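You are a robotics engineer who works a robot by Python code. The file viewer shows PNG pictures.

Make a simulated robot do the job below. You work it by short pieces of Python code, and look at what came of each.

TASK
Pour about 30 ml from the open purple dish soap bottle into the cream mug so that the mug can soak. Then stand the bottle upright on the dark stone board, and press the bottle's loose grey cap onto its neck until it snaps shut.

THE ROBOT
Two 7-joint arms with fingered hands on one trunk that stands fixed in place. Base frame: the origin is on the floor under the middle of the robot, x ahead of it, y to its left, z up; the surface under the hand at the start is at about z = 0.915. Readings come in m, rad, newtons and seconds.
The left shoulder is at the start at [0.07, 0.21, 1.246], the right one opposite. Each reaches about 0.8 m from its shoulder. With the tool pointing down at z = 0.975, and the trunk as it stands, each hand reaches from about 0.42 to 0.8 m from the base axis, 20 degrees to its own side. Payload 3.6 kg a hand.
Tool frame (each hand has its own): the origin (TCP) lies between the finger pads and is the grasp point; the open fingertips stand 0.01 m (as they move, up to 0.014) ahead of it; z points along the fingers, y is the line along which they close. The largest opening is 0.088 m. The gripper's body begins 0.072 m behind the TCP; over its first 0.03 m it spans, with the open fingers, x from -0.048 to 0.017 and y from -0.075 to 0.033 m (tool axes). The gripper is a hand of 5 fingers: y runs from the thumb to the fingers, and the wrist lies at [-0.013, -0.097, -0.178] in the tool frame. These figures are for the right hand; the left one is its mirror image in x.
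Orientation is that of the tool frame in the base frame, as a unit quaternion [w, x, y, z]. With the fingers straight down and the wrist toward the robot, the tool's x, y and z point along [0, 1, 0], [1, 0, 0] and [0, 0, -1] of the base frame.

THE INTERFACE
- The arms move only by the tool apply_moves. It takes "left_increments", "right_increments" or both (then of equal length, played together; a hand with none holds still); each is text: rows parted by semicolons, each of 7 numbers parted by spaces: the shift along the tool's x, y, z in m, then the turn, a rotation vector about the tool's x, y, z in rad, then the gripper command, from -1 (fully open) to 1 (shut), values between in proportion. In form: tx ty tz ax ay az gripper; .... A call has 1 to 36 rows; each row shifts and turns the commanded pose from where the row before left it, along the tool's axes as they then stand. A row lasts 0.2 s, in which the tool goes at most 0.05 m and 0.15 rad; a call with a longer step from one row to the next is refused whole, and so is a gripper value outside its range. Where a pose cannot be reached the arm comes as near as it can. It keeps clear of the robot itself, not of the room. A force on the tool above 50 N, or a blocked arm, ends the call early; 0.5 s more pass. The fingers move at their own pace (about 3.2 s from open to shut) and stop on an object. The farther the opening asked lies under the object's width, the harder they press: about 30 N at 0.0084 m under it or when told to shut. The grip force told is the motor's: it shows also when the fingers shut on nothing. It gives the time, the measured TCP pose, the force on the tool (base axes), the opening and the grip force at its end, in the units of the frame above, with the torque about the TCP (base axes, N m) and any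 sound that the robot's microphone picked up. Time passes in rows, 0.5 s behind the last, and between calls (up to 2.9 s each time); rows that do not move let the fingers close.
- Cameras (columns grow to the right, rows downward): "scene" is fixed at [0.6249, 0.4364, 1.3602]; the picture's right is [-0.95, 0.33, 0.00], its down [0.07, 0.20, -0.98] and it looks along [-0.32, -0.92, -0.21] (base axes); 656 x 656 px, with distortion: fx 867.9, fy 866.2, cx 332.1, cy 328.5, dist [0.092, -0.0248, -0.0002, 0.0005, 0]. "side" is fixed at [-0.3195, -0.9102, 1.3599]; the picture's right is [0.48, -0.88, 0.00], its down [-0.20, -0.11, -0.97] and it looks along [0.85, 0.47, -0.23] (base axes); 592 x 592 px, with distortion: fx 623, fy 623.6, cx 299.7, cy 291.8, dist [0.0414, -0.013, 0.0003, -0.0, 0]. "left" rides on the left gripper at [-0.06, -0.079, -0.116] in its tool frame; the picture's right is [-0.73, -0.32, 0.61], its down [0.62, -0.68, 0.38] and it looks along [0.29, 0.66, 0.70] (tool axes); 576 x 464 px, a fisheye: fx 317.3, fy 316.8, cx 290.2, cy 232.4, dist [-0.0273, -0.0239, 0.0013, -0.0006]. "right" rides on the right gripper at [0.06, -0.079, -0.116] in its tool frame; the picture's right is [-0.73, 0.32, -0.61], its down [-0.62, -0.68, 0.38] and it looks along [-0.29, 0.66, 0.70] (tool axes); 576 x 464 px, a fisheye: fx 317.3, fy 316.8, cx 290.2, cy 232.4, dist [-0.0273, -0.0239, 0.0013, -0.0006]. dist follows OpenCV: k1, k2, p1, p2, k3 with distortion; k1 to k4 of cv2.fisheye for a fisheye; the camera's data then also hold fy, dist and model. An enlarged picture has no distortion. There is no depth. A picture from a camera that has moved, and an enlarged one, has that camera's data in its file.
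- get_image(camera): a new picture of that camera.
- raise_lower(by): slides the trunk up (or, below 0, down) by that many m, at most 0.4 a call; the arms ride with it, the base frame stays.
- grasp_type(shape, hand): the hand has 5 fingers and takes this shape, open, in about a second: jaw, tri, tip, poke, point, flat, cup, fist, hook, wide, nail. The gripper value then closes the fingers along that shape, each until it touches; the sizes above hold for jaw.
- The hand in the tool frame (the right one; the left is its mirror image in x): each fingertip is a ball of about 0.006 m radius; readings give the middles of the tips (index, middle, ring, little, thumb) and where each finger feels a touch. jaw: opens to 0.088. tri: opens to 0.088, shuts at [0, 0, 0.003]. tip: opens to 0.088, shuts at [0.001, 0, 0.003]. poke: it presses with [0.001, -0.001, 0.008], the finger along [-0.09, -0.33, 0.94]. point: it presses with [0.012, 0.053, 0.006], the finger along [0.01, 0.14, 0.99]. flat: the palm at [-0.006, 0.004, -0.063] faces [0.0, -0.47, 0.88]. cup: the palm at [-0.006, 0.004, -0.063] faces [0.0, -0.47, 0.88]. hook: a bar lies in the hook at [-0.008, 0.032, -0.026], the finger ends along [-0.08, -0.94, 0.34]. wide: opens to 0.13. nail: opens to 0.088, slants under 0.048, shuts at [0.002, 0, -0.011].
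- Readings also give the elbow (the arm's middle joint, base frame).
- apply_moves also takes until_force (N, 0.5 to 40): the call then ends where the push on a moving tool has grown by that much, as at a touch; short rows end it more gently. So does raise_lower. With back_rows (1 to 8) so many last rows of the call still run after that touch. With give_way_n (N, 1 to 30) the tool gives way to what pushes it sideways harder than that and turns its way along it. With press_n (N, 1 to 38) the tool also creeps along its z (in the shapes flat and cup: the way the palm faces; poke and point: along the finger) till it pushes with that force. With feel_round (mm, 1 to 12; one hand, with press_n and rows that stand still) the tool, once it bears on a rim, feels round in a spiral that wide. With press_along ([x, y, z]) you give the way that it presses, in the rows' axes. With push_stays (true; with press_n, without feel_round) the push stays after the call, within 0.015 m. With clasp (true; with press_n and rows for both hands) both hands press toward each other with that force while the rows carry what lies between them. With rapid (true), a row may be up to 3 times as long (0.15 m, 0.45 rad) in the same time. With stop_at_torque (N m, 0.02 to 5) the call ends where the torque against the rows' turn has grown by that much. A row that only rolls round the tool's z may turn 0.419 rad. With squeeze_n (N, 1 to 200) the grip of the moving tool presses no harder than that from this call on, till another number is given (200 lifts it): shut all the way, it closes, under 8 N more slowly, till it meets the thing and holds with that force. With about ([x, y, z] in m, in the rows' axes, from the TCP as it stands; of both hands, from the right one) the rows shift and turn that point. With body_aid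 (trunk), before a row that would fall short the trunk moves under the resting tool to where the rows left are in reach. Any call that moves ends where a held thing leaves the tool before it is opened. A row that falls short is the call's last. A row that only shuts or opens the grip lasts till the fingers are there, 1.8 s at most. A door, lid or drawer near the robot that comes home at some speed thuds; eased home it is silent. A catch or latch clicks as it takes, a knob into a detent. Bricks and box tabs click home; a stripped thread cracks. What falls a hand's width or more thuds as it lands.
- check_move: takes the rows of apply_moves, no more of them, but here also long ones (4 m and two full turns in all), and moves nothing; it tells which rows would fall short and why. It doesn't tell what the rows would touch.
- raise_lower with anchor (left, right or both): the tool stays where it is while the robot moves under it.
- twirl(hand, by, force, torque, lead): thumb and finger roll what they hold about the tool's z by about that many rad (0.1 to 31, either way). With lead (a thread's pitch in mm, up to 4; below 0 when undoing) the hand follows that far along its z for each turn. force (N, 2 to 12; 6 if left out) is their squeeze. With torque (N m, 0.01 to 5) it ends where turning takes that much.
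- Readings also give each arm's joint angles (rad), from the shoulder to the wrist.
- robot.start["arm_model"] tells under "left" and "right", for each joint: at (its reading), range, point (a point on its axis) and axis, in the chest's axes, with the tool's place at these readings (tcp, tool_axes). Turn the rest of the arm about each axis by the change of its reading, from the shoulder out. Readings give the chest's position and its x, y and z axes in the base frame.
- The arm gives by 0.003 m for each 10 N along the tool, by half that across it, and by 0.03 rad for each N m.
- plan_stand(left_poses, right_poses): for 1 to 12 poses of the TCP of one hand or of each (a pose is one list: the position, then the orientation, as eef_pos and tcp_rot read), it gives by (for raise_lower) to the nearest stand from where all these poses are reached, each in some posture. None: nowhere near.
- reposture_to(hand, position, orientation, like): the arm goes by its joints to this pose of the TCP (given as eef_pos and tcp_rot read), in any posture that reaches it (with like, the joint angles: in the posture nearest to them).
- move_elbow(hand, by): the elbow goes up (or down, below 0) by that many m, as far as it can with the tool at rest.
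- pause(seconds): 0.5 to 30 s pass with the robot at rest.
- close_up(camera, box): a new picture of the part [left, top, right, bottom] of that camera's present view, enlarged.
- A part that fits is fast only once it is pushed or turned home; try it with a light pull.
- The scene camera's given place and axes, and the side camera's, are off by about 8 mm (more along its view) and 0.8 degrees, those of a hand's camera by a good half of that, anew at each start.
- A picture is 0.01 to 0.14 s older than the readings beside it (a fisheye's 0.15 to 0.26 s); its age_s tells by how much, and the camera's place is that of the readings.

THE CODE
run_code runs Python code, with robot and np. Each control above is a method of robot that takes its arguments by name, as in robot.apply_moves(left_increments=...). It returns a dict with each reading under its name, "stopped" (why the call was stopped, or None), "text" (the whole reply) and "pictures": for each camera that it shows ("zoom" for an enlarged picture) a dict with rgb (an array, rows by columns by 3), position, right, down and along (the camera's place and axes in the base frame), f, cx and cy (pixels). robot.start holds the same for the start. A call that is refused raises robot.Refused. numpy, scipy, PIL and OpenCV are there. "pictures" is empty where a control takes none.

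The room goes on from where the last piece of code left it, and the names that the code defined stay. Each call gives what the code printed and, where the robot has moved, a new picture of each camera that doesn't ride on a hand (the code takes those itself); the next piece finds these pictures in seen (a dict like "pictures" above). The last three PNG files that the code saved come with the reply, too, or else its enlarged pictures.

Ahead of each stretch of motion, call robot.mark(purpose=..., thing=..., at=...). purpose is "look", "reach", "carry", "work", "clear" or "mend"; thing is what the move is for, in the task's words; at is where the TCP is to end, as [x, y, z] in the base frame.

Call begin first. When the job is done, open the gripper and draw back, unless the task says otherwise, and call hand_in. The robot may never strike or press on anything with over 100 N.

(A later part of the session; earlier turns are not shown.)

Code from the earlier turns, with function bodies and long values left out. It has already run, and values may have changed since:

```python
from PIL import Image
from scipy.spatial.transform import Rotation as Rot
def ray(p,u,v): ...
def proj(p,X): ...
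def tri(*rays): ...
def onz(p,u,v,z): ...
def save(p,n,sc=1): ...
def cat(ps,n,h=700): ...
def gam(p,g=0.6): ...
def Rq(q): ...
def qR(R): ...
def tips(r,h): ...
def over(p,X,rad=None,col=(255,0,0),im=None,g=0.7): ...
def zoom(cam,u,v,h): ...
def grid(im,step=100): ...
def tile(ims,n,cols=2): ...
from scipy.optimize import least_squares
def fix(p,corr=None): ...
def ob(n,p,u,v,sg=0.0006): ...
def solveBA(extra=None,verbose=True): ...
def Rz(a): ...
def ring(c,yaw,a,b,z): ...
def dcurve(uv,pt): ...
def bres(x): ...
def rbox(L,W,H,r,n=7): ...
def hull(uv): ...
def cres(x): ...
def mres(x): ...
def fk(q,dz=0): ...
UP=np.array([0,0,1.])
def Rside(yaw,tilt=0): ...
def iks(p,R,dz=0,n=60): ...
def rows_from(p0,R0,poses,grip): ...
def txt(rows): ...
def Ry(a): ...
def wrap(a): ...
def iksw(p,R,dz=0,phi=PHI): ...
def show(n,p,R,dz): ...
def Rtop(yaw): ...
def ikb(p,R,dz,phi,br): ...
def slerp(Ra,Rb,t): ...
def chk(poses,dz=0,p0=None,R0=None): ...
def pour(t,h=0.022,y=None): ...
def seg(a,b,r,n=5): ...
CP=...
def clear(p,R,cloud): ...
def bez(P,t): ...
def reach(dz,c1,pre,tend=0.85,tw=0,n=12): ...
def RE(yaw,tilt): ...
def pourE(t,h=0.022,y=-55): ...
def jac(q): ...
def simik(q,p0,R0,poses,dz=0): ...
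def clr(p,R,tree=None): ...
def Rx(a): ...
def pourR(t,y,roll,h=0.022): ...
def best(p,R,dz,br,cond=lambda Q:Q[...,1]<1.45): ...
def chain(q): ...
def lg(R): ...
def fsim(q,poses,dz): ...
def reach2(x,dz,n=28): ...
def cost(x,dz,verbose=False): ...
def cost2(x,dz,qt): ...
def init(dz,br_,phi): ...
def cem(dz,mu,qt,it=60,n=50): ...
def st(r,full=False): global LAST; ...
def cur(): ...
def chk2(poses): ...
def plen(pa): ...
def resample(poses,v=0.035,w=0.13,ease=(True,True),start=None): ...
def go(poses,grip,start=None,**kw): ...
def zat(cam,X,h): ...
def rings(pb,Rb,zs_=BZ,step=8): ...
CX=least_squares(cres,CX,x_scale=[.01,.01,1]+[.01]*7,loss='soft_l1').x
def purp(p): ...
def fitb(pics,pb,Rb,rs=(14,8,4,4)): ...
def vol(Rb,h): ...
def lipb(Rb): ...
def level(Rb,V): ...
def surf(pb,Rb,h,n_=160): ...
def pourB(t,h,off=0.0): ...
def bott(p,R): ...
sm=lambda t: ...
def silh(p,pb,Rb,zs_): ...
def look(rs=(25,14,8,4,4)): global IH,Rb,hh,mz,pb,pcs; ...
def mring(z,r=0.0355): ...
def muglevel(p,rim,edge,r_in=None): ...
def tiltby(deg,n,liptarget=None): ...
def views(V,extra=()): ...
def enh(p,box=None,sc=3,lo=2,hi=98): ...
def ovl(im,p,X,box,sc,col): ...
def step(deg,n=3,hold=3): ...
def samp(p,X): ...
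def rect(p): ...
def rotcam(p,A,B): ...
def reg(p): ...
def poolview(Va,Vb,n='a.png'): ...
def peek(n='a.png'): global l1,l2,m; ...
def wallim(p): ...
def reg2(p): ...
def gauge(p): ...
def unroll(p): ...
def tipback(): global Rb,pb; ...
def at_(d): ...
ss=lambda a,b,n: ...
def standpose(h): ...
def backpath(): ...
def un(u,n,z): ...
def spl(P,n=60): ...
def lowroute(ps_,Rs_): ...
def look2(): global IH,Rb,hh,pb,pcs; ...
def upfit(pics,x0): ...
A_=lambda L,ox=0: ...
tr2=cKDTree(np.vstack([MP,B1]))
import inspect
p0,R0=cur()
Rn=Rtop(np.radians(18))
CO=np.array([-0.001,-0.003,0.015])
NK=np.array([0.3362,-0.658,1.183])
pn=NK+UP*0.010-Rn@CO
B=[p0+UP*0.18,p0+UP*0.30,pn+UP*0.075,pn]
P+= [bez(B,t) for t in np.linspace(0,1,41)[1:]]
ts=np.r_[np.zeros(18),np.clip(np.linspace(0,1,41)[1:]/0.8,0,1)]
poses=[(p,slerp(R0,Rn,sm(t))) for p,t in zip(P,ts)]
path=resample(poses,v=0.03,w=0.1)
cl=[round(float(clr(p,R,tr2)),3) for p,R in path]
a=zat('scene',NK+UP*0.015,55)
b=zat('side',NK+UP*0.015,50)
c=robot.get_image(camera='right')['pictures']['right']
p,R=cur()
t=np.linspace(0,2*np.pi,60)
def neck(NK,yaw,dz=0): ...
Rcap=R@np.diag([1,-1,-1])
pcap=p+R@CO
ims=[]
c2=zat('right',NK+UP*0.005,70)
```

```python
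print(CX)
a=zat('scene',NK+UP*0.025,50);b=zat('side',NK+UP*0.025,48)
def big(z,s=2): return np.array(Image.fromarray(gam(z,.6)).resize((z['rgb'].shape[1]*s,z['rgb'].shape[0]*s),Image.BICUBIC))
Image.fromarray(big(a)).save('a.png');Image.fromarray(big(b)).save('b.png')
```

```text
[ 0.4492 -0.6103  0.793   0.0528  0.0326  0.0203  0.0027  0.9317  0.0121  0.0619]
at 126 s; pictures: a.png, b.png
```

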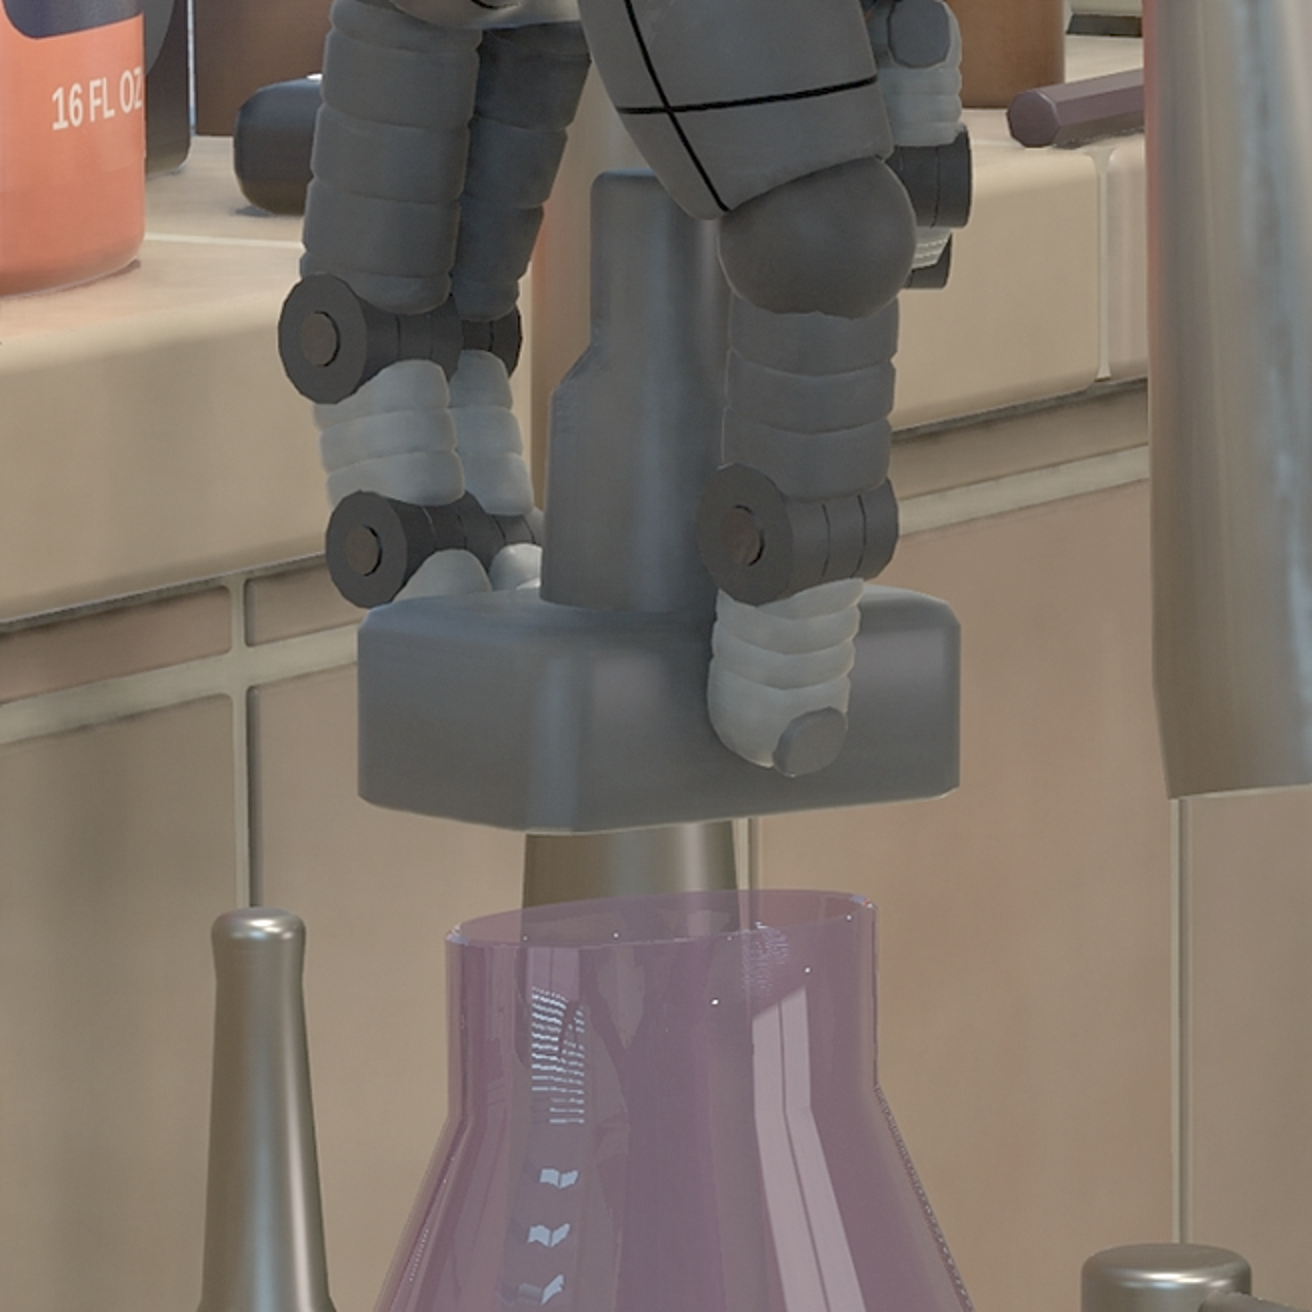

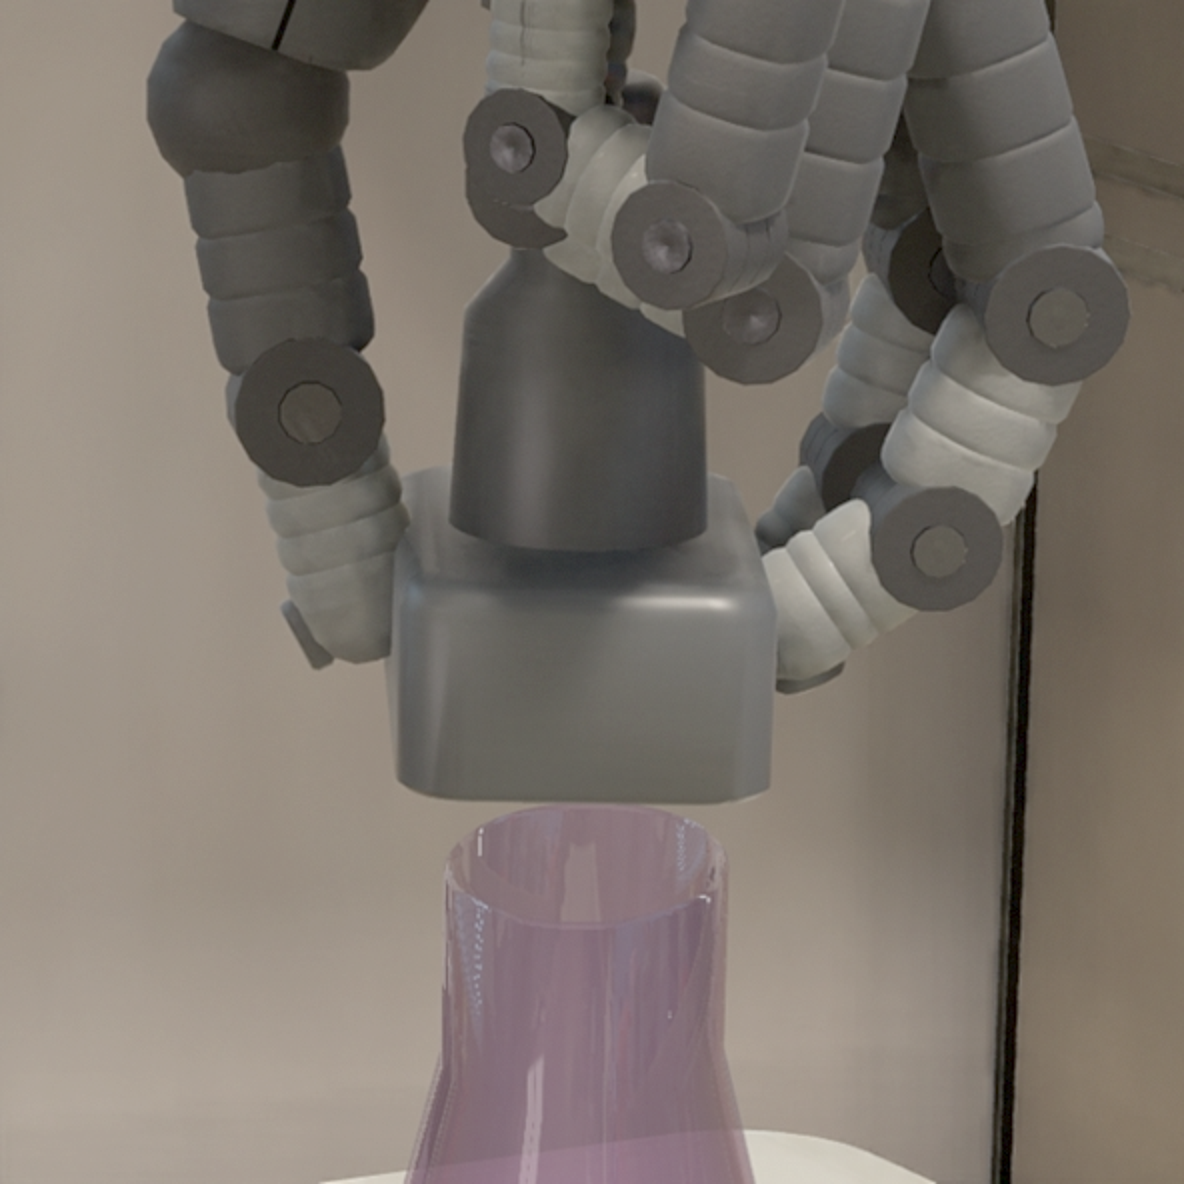

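```python
fa,fb=fix(a),fix(b)
h=lambda L:(np.array(L,float)+.5)/2-.5
ca=h([(358,650),(358,780),(380,805),(450,819),(520,831),(570,833),(700,821),(800,811),(930,799),(960,640),(960,770),(400,601),(890,587),(935,597)])
cb=h([(387,690),(396,770),(430,797),(580,801),(730,802),(770,780),(777,640),(760,545),(735,480),(420,469),(720,473)])
za=h([(540,590),(551,400)]);zb=h([(450,515),(464,320),(707,520),(706,380)])
def res(x):
    Rr=Rot.from_rotvec(x[3:6]).as_matrix()@Rz(np.radians(18));P=rbox(*x[6:10])@Rr.T+x[:3]
    Z=np.r_[np.c_[x[10]*np.cos(t),x[10]*np.sin(t),0*t+.017],np.c_[x[11]*np.cos(t),x[11]*np.sin(t),0*t+.045]]@Rr.T+x[:3]
    o=[]
    for f,c_,z_ in((fa,ca,za),(fb,cb,zb)):
        H=hull(proj(f,P));o+=[dcurve(H,q) for q in c_]
        H=hull(proj(f,Z));o+=[dcurve(H,q) for q in z_]
    return np.r_[o,(x[6:10]-CX[3:7])/.001]
s=least_squares(res,np.r_[pcap+UP*.002,0,0,0,CX[3:7],.012,.011],x_scale=.01)
print(s.x[:3],np.degrees(s.x[3:6]),s.x[6:],np.abs(s.fun).max(),s.fun.round(1))
print('tilt in cap frame',np.degrees(Rz(np.radians(18)).T@s.x[3:6]))
na=h([(446,950),(448,1100),(876,915),(875,1075),(500,911),(600,898),(700,891),(800,890),(860,896)]);ra=h([(520,947),(620,945),(720,937),(820,924)])
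nb=h([(444,880),(442,1030),(729,880),(725,1040),(590,804),(500,818),(680,818),(460,841),(718,843)]);rb=h([(590,928),(500,913),(680,913)])
def res2(x):
    Rr=Rz(x[3]);E=np.c_[x[4]*np.cos(t),x[5]*np.sin(t),0*t];T=E@Rr.T+x[:3];P=np.r_[T,T-UP*.03];o=[]
    for f,c_,z_ in((fa,na,ra),(fb,nb,rb)):
        H=hull(proj(f,P));o+=[dcurve(H,q) for q in c_]
        H=hull(proj(f,T));o+=[dcurve(H,q) for q in z_]
    return np.r_[o,(x[4]-.024)/.0005,(x[5]-.0132)/.0005]
s2=least_squares(res2,np.r_[NK,np.radians(18),.024,.0132],x_scale=.01)
print(s2.x,np.degrees(s2.x[3]),s2.fun.round(1))
print('cap - neck',s.x[:3]-s2.x[:3])
```

```text
[ 0.3366 -0.6561  1.1943] [ 0.5372 -0.8866  6.034 ] [0.0522 0.0337 0.0197 0.0027 0.0121 0.0106] 1.1020012833442867 [ 0.2 -0.3  0.  -0.8 -0.6  1.1  0.4  0.  -1.   0.3  0.1  0.5 -0.9  0.7 -0.   1.  -0.7  0.4  0.5 -0.2  0.6  0.7 -0.3 -0.9 -0.1  0.2  0.   0.1 -0.4  0.2 -0.7
 -0.6  1.  -0.6  0. ]
tilt in cap frame [ 0.2369 -1.0092  6.034 ]
[ 0.3361 -0.6581  1.1817  0.3175  0.024   0.0132] 18.193378811898853 [ 0.  -0.3 -0.7  0.6 -1.6 -1.  -0.6 -0.1  0.3 -0.3 -0.3 -0.1 -0.8 -0.6 -0.   0.2 -0.1  0.3  0.4  0.1  0.8  1.  -0.1  1.  -0.3 -0.1 -0. ]
cap - neck [0.0005 0.0021 0.0126]
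at 126 s; pictures: none, as the robot has not moved
```

```python
p,R=cur()
NK=s2.x[:3].copy()
Rcap=Rot.from_rotvec(s.x[3:6]).as_matrix()@Rz(np.radians(18))
CO=R.T@(s.x[:3]-p);RCO=R.T@Rcap
print('cap in tool',CO)
Rgoal=Rot.from_rotvec(np.radians([0.1,-0.2,0])).as_matrix()@Rz(np.radians(18.1))
Rn=Rgoal@RCO.T
pn=NK+UP*0.0035-Rn@CO
print(pn,pn-p)
poses=[(p+(pn-p)*np.array([k1,k1,k2]),slerp(R,Rn,k1)) for k1,k2 in((.35,.25),(.75,.6),(1,.88),(1,1))]
robot.mark(purpose='carry',thing='grey cap',at=[float(x) for x in pn])
r=go(poses,1.0)
a=zat('scene',NK+UP*0.025,50);b=zat('side',NK+UP*0.025,48)
Image.fromarray(big(a)).save('a.png');Image.fromarray(big(b)).save('b.png')
```

```text
cap in tool [-0.0008 -0.0045  0.0126]
[ 0.3379 -0.6624  1.1978] [-0.0008 -0.0022 -0.0091]
stopped None
t: 126.7
right_eef_pos: [0.3361, -0.6632, 1.1991]
right_tcp_rot: [0.003, 0.994, 0.107, -0.005]
right_force: [-0.1, 0.1, 0.0]
right_wrist_torque: [0.01, 0.04, 0.0]
right_opening: 0.0201
right_gripper_force: 27.6
right_shape: tri
right_fingertips: [[0.0085, 0.0159, 0.0031], [-0.0028, 0.0156, 0.003], [-0.0208, -0.0038, -0.0551], [-0.0308, -0.0039, -0.0587], [0.0041, -0.0241, 0.003]]
right_touch: [[0.0092, 0.0129, 0.0024], [-0.0034, 0.0127, 0.0028], -, -, [0.004, -0.0204, 0.0016]]
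right_joint angles: [0.237, 2.236, -0.709, 1.726, 1.487, -0.935, 1.424]
right_elbow: [0.0481, -0.4626, 1.4821]
right joints allow a turn about the tool's z of: [1.396, -1.745]
trunk travel left (down, up): [-0.843, 0.097]
chest position: [0.0021, -0.0015, 1.3061]
chest axes: [[1.0, 0.0, -0.0017], [0.0, 1.0, 0.0018], [0.0017, -0.0018, 1.0]]
err [-0.0018 -0.0008  0.0013] [-0.1465  0.1571 -0.0808]
at 127 s; pictures: scene, side, a.png, b.png
```

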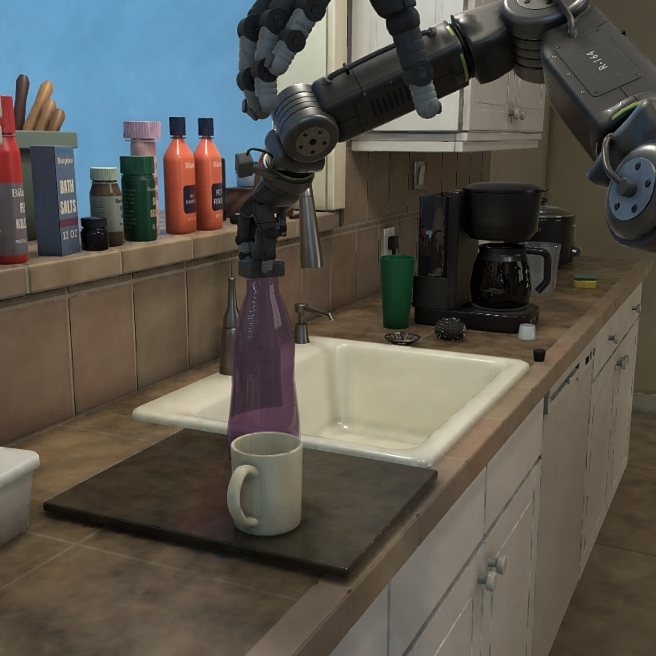

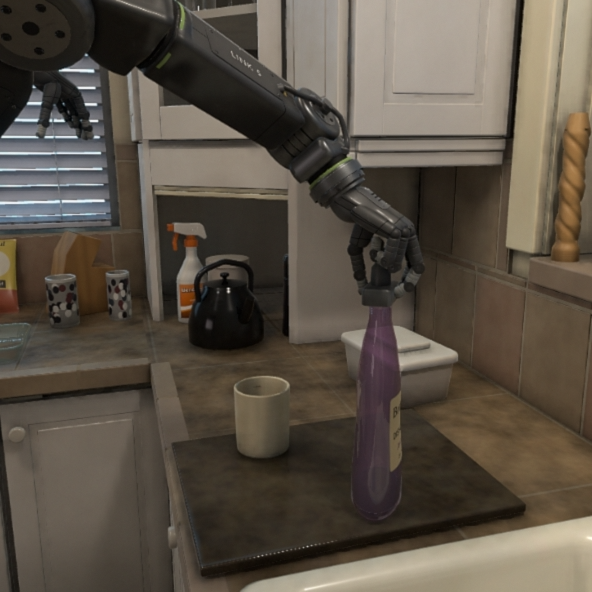

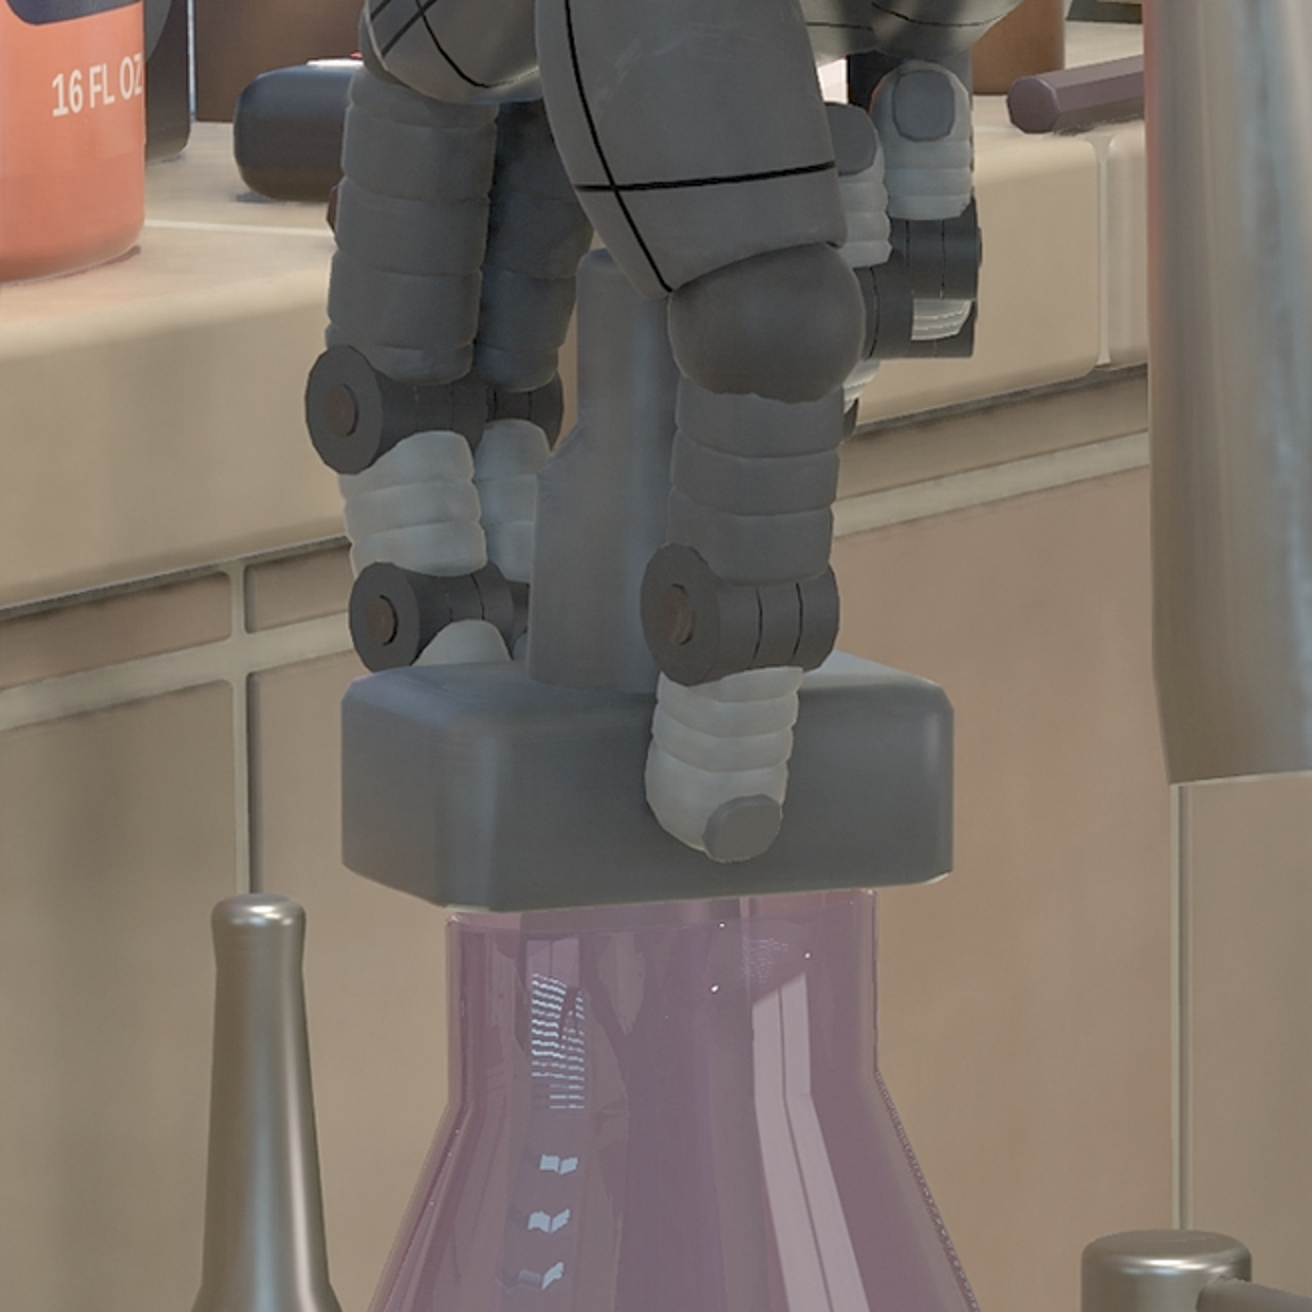

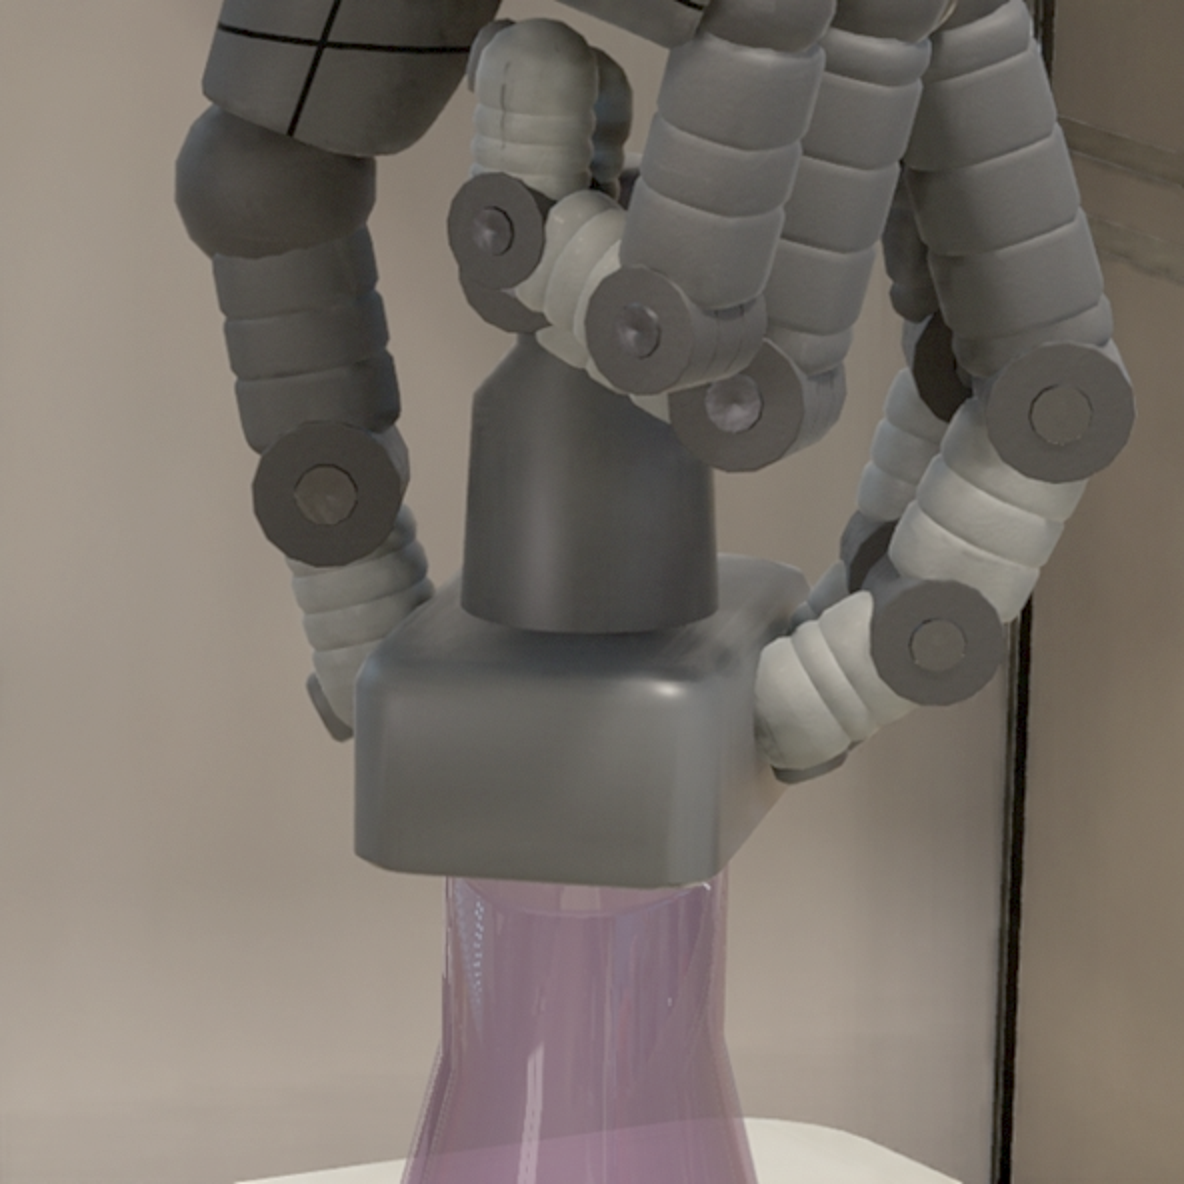

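```python
fa,fb=fix(a),fix(b)
ca=h([(342,720),(343,855),(380,883),(430,902),(490,912),(600,905),(750,895),(920,883),(954,720),(952,865),(400,668),(880,665),(930,682)])
cb=h([(356,700),(355,840),(390,868),(520,878),(660,887),(750,838),(780,795),(400,626),(440,592),(750,557),(785,563)])
za=h([(527,670),(538,480)]);zb=h([(462,595),(472,410),(718,600),(714,480)])
s=least_squares(res,s.x,x_scale=.01)
print(s.x[:3],np.degrees(s.x[3:6]),s.x[6:],np.abs(s.fun).max(),s.fun.round(1))
print('cap - neck',s.x[:3]-s2.x[:3])
p,R=cur();print(R.T@(s.x[:3]-p), np.degrees(np.arctan2(R[1,0],R[0,0])))
```

```text
[ 0.3378 -0.6574  1.1853] [-0.7405 -0.5536 -8.4829] [0.0532 0.0329 0.0196 0.0024 0.0121 0.0105] 1.2567838507225497 [ 0.1  0.1 -1.  -0.8  0.7  0.1 -0.4 -0.7 -0.7  0.  -0.2  0.2  0.6  0.2  0.9  0.4  0.   1.3  0.4  0.3 -0.8  0.8 -0.7  0.4 -1.1  1.   0.2 -0.4 -0.1 -0.8  0.4
  0.3 -0.8 -0.2]
cap - neck [0.0017 0.0008 0.0035]
[ 0.003  -0.0054  0.0138] 12.286506340569495
at 127 s; pictures: none, as the robot has not moved
```

```python
for i in range(2):
    r=robot.pause(seconds=0.5);LAST=r
    print(r['t'],r['right_eef_pos'],r['right_fingertips'],r['right_touch'],r['right_gripper_force'],r['right_opening'],r.get('right_mean force'))
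a=zat('scene',NK+UP*0.025,50);b=zat('side',NK+UP*0.025,48)
Image.fromarray(big(a)).save('a.png');Image.fromarray(big(b)).save('b.png')
```

```text
127.2 [0.3361, -0.6631, 1.1989] [[0.0085, 0.0159, 0.0031], [-0.0028, 0.0156, 0.003], [-0.0208, -0.0038, -0.0551], [-0.0308, -0.0039, -0.0587], [0.0041, -0.0241, 0.003]] [[0.0087, 0.0137, 0.0024], [-0.0034, 0.013, 0.003], None, None, [0.004, -0.0209, 0.0021]] 28.1 0.0202 [0.27, -0.09, -0.09]
127.7 [0.3362, -0.6631, 1.1989] [[0.008, 0.0173, 0.0028], [-0.0028, 0.0156, 0.003], [-0.0208, -0.0038, -0.0551], [-0.0308, -0.0039, -0.0587], [0.0025, -0.0238, 0.0032]] [[0.0075, 0.0139, 0.0025], [-0.0038, 0.0134, 0.0028], None, None, [0.0026, -0.021, 0.0019]] 28.0 0.0203 [-0.21, 0.39, 0.25]
at 128 s; pictures: scene, side, a.png, b.png
```

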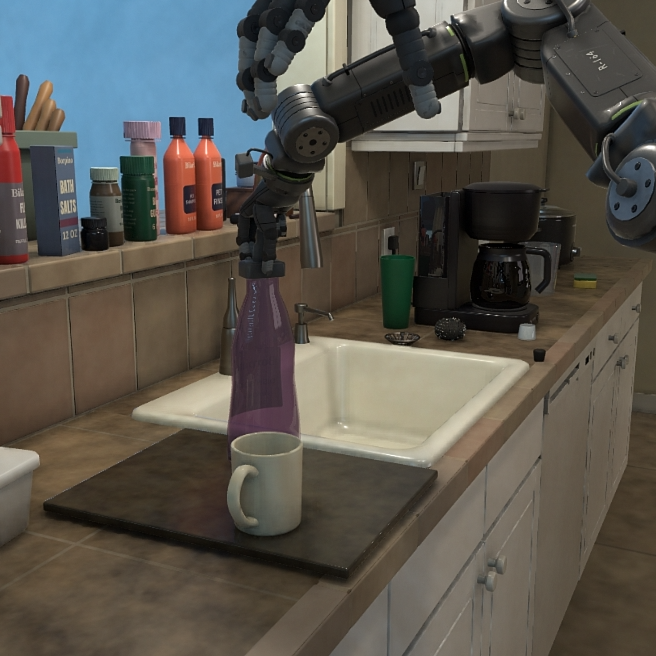

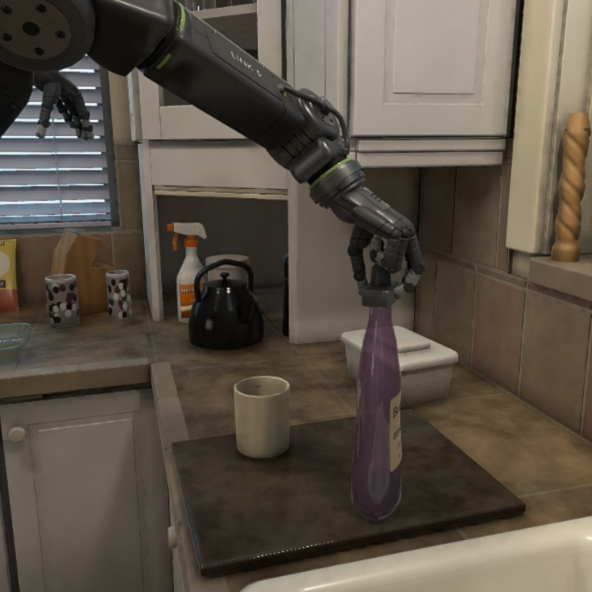

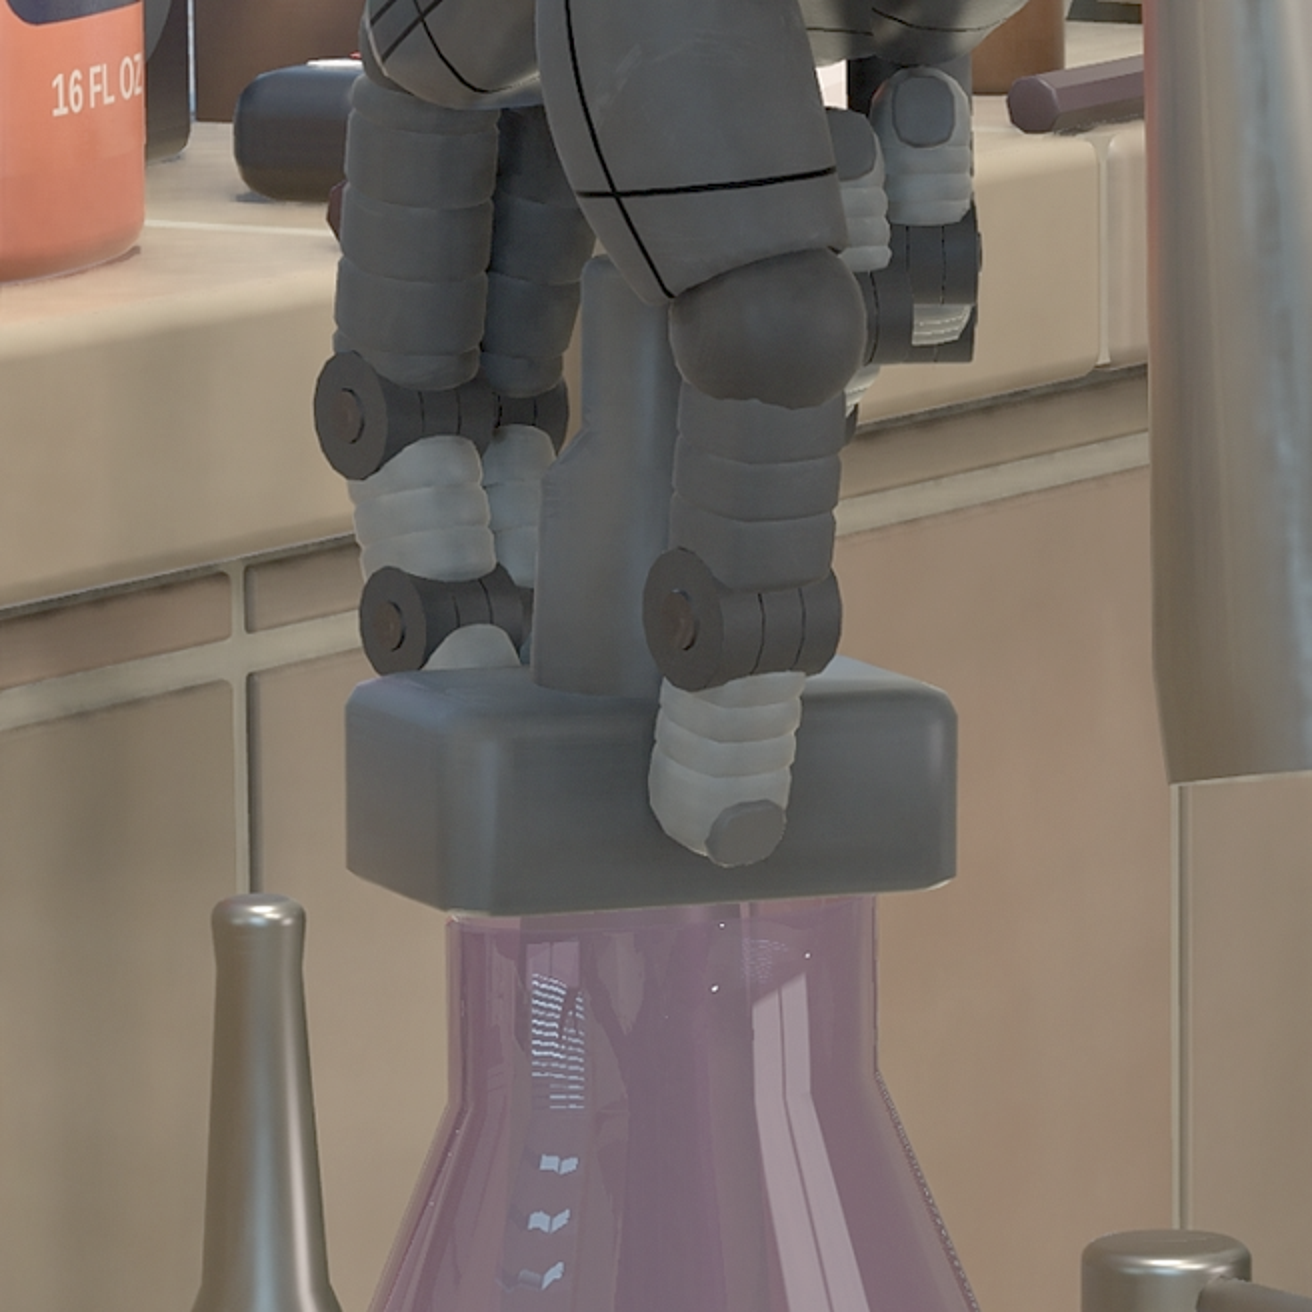

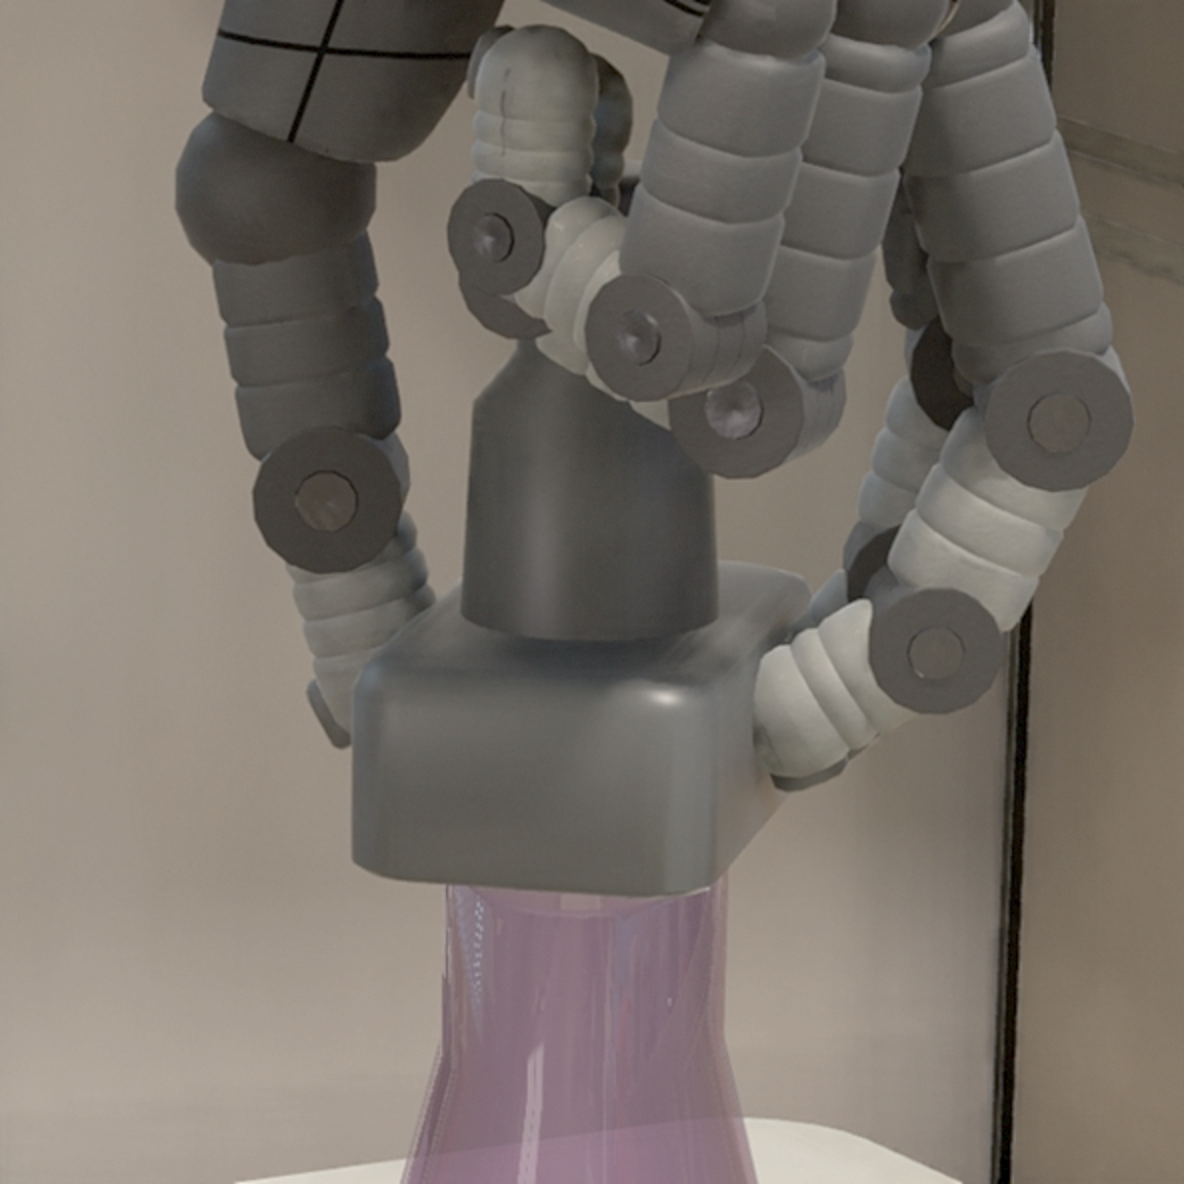

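```python
p,R=cur()
pc_=s.x[:3]+np.array([-0.0003,0.0001,-0.0005])
Rcap=Rz(np.radians(-0.3))@Rot.from_rotvec(s.x[3:6]).as_matrix()@Rz(np.radians(18))
CO=R.T@(pc_-p);RCO=R.T@Rcap
Rn=Rgoal@RCO.T
pn=NK+UP*0.0022-Rn@CO
print(pn,pn-p,np.degrees(lg(Rn@R.T)))
poses=[(p+(pn-p)*k,slerp(R,Rn,k)) for k in(.2,.5,.8,1)]
robot.mark(purpose='carry',thing='grey cap',at=[float(x) for x in pn])
r=go(poses,1.0)
a=zat('scene',NK+UP*0.025,50);b=zat('side',NK+UP*0.025,48)
Image.fromarray(big(a)).save('a.png');Image.fromarray(big(b)).save('b.png')
```

```text
[ 0.3359 -0.6643  1.198 ] [-0.0003 -0.0012 -0.0009] [0.8258 0.345  8.8847]
stopped None
t: 129.0
right_eef_pos: [0.3375, -0.6635, 1.1974]
right_tcp_rot: [-0.003, 0.983, 0.184, -0.009]
right_force: [0.4, -0.7, -0.2]
right_wrist_torque: [-0.01, -0.03, 0.04]
right_opening: 0.0203
right_gripper_force: 27.8
right_shape: tri
right_fingertips: [[0.008, 0.0173, 0.0028], [-0.0044, 0.0157, 0.0035], [-0.0208, -0.0038, -0.0551], [-0.0308, -0.0039, -0.0587], [0.0025, -0.0238, 0.0032]]
right_touch: [[0.0079, 0.0146, 0.0025], [-0.0035, 0.0132, 0.0029], -, -, [0.0035, -0.0211, 0.0017]]
right_joint angles: [0.312, 2.222, -0.761, 1.723, 1.513, -0.862, 1.234]
right_elbow: [0.0384, -0.4656, 1.4759]
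right joints allow a turn about the tool's z of: [1.396, -1.571]
trunk travel left (down, up): [-0.843, 0.097]
chest position: [0.0023, -0.0015, 1.3061]
chest axes: [[1.0, 0.0, -0.0018], [0.0, 1.0, 0.0018], [0.0018, -0.0018, 1.0]]
err [ 0.0016  0.0008 -0.0006] [-0.1665  0.2049  0.0281]
at 129 s; pictures: scene, side, a.png, b.png
```

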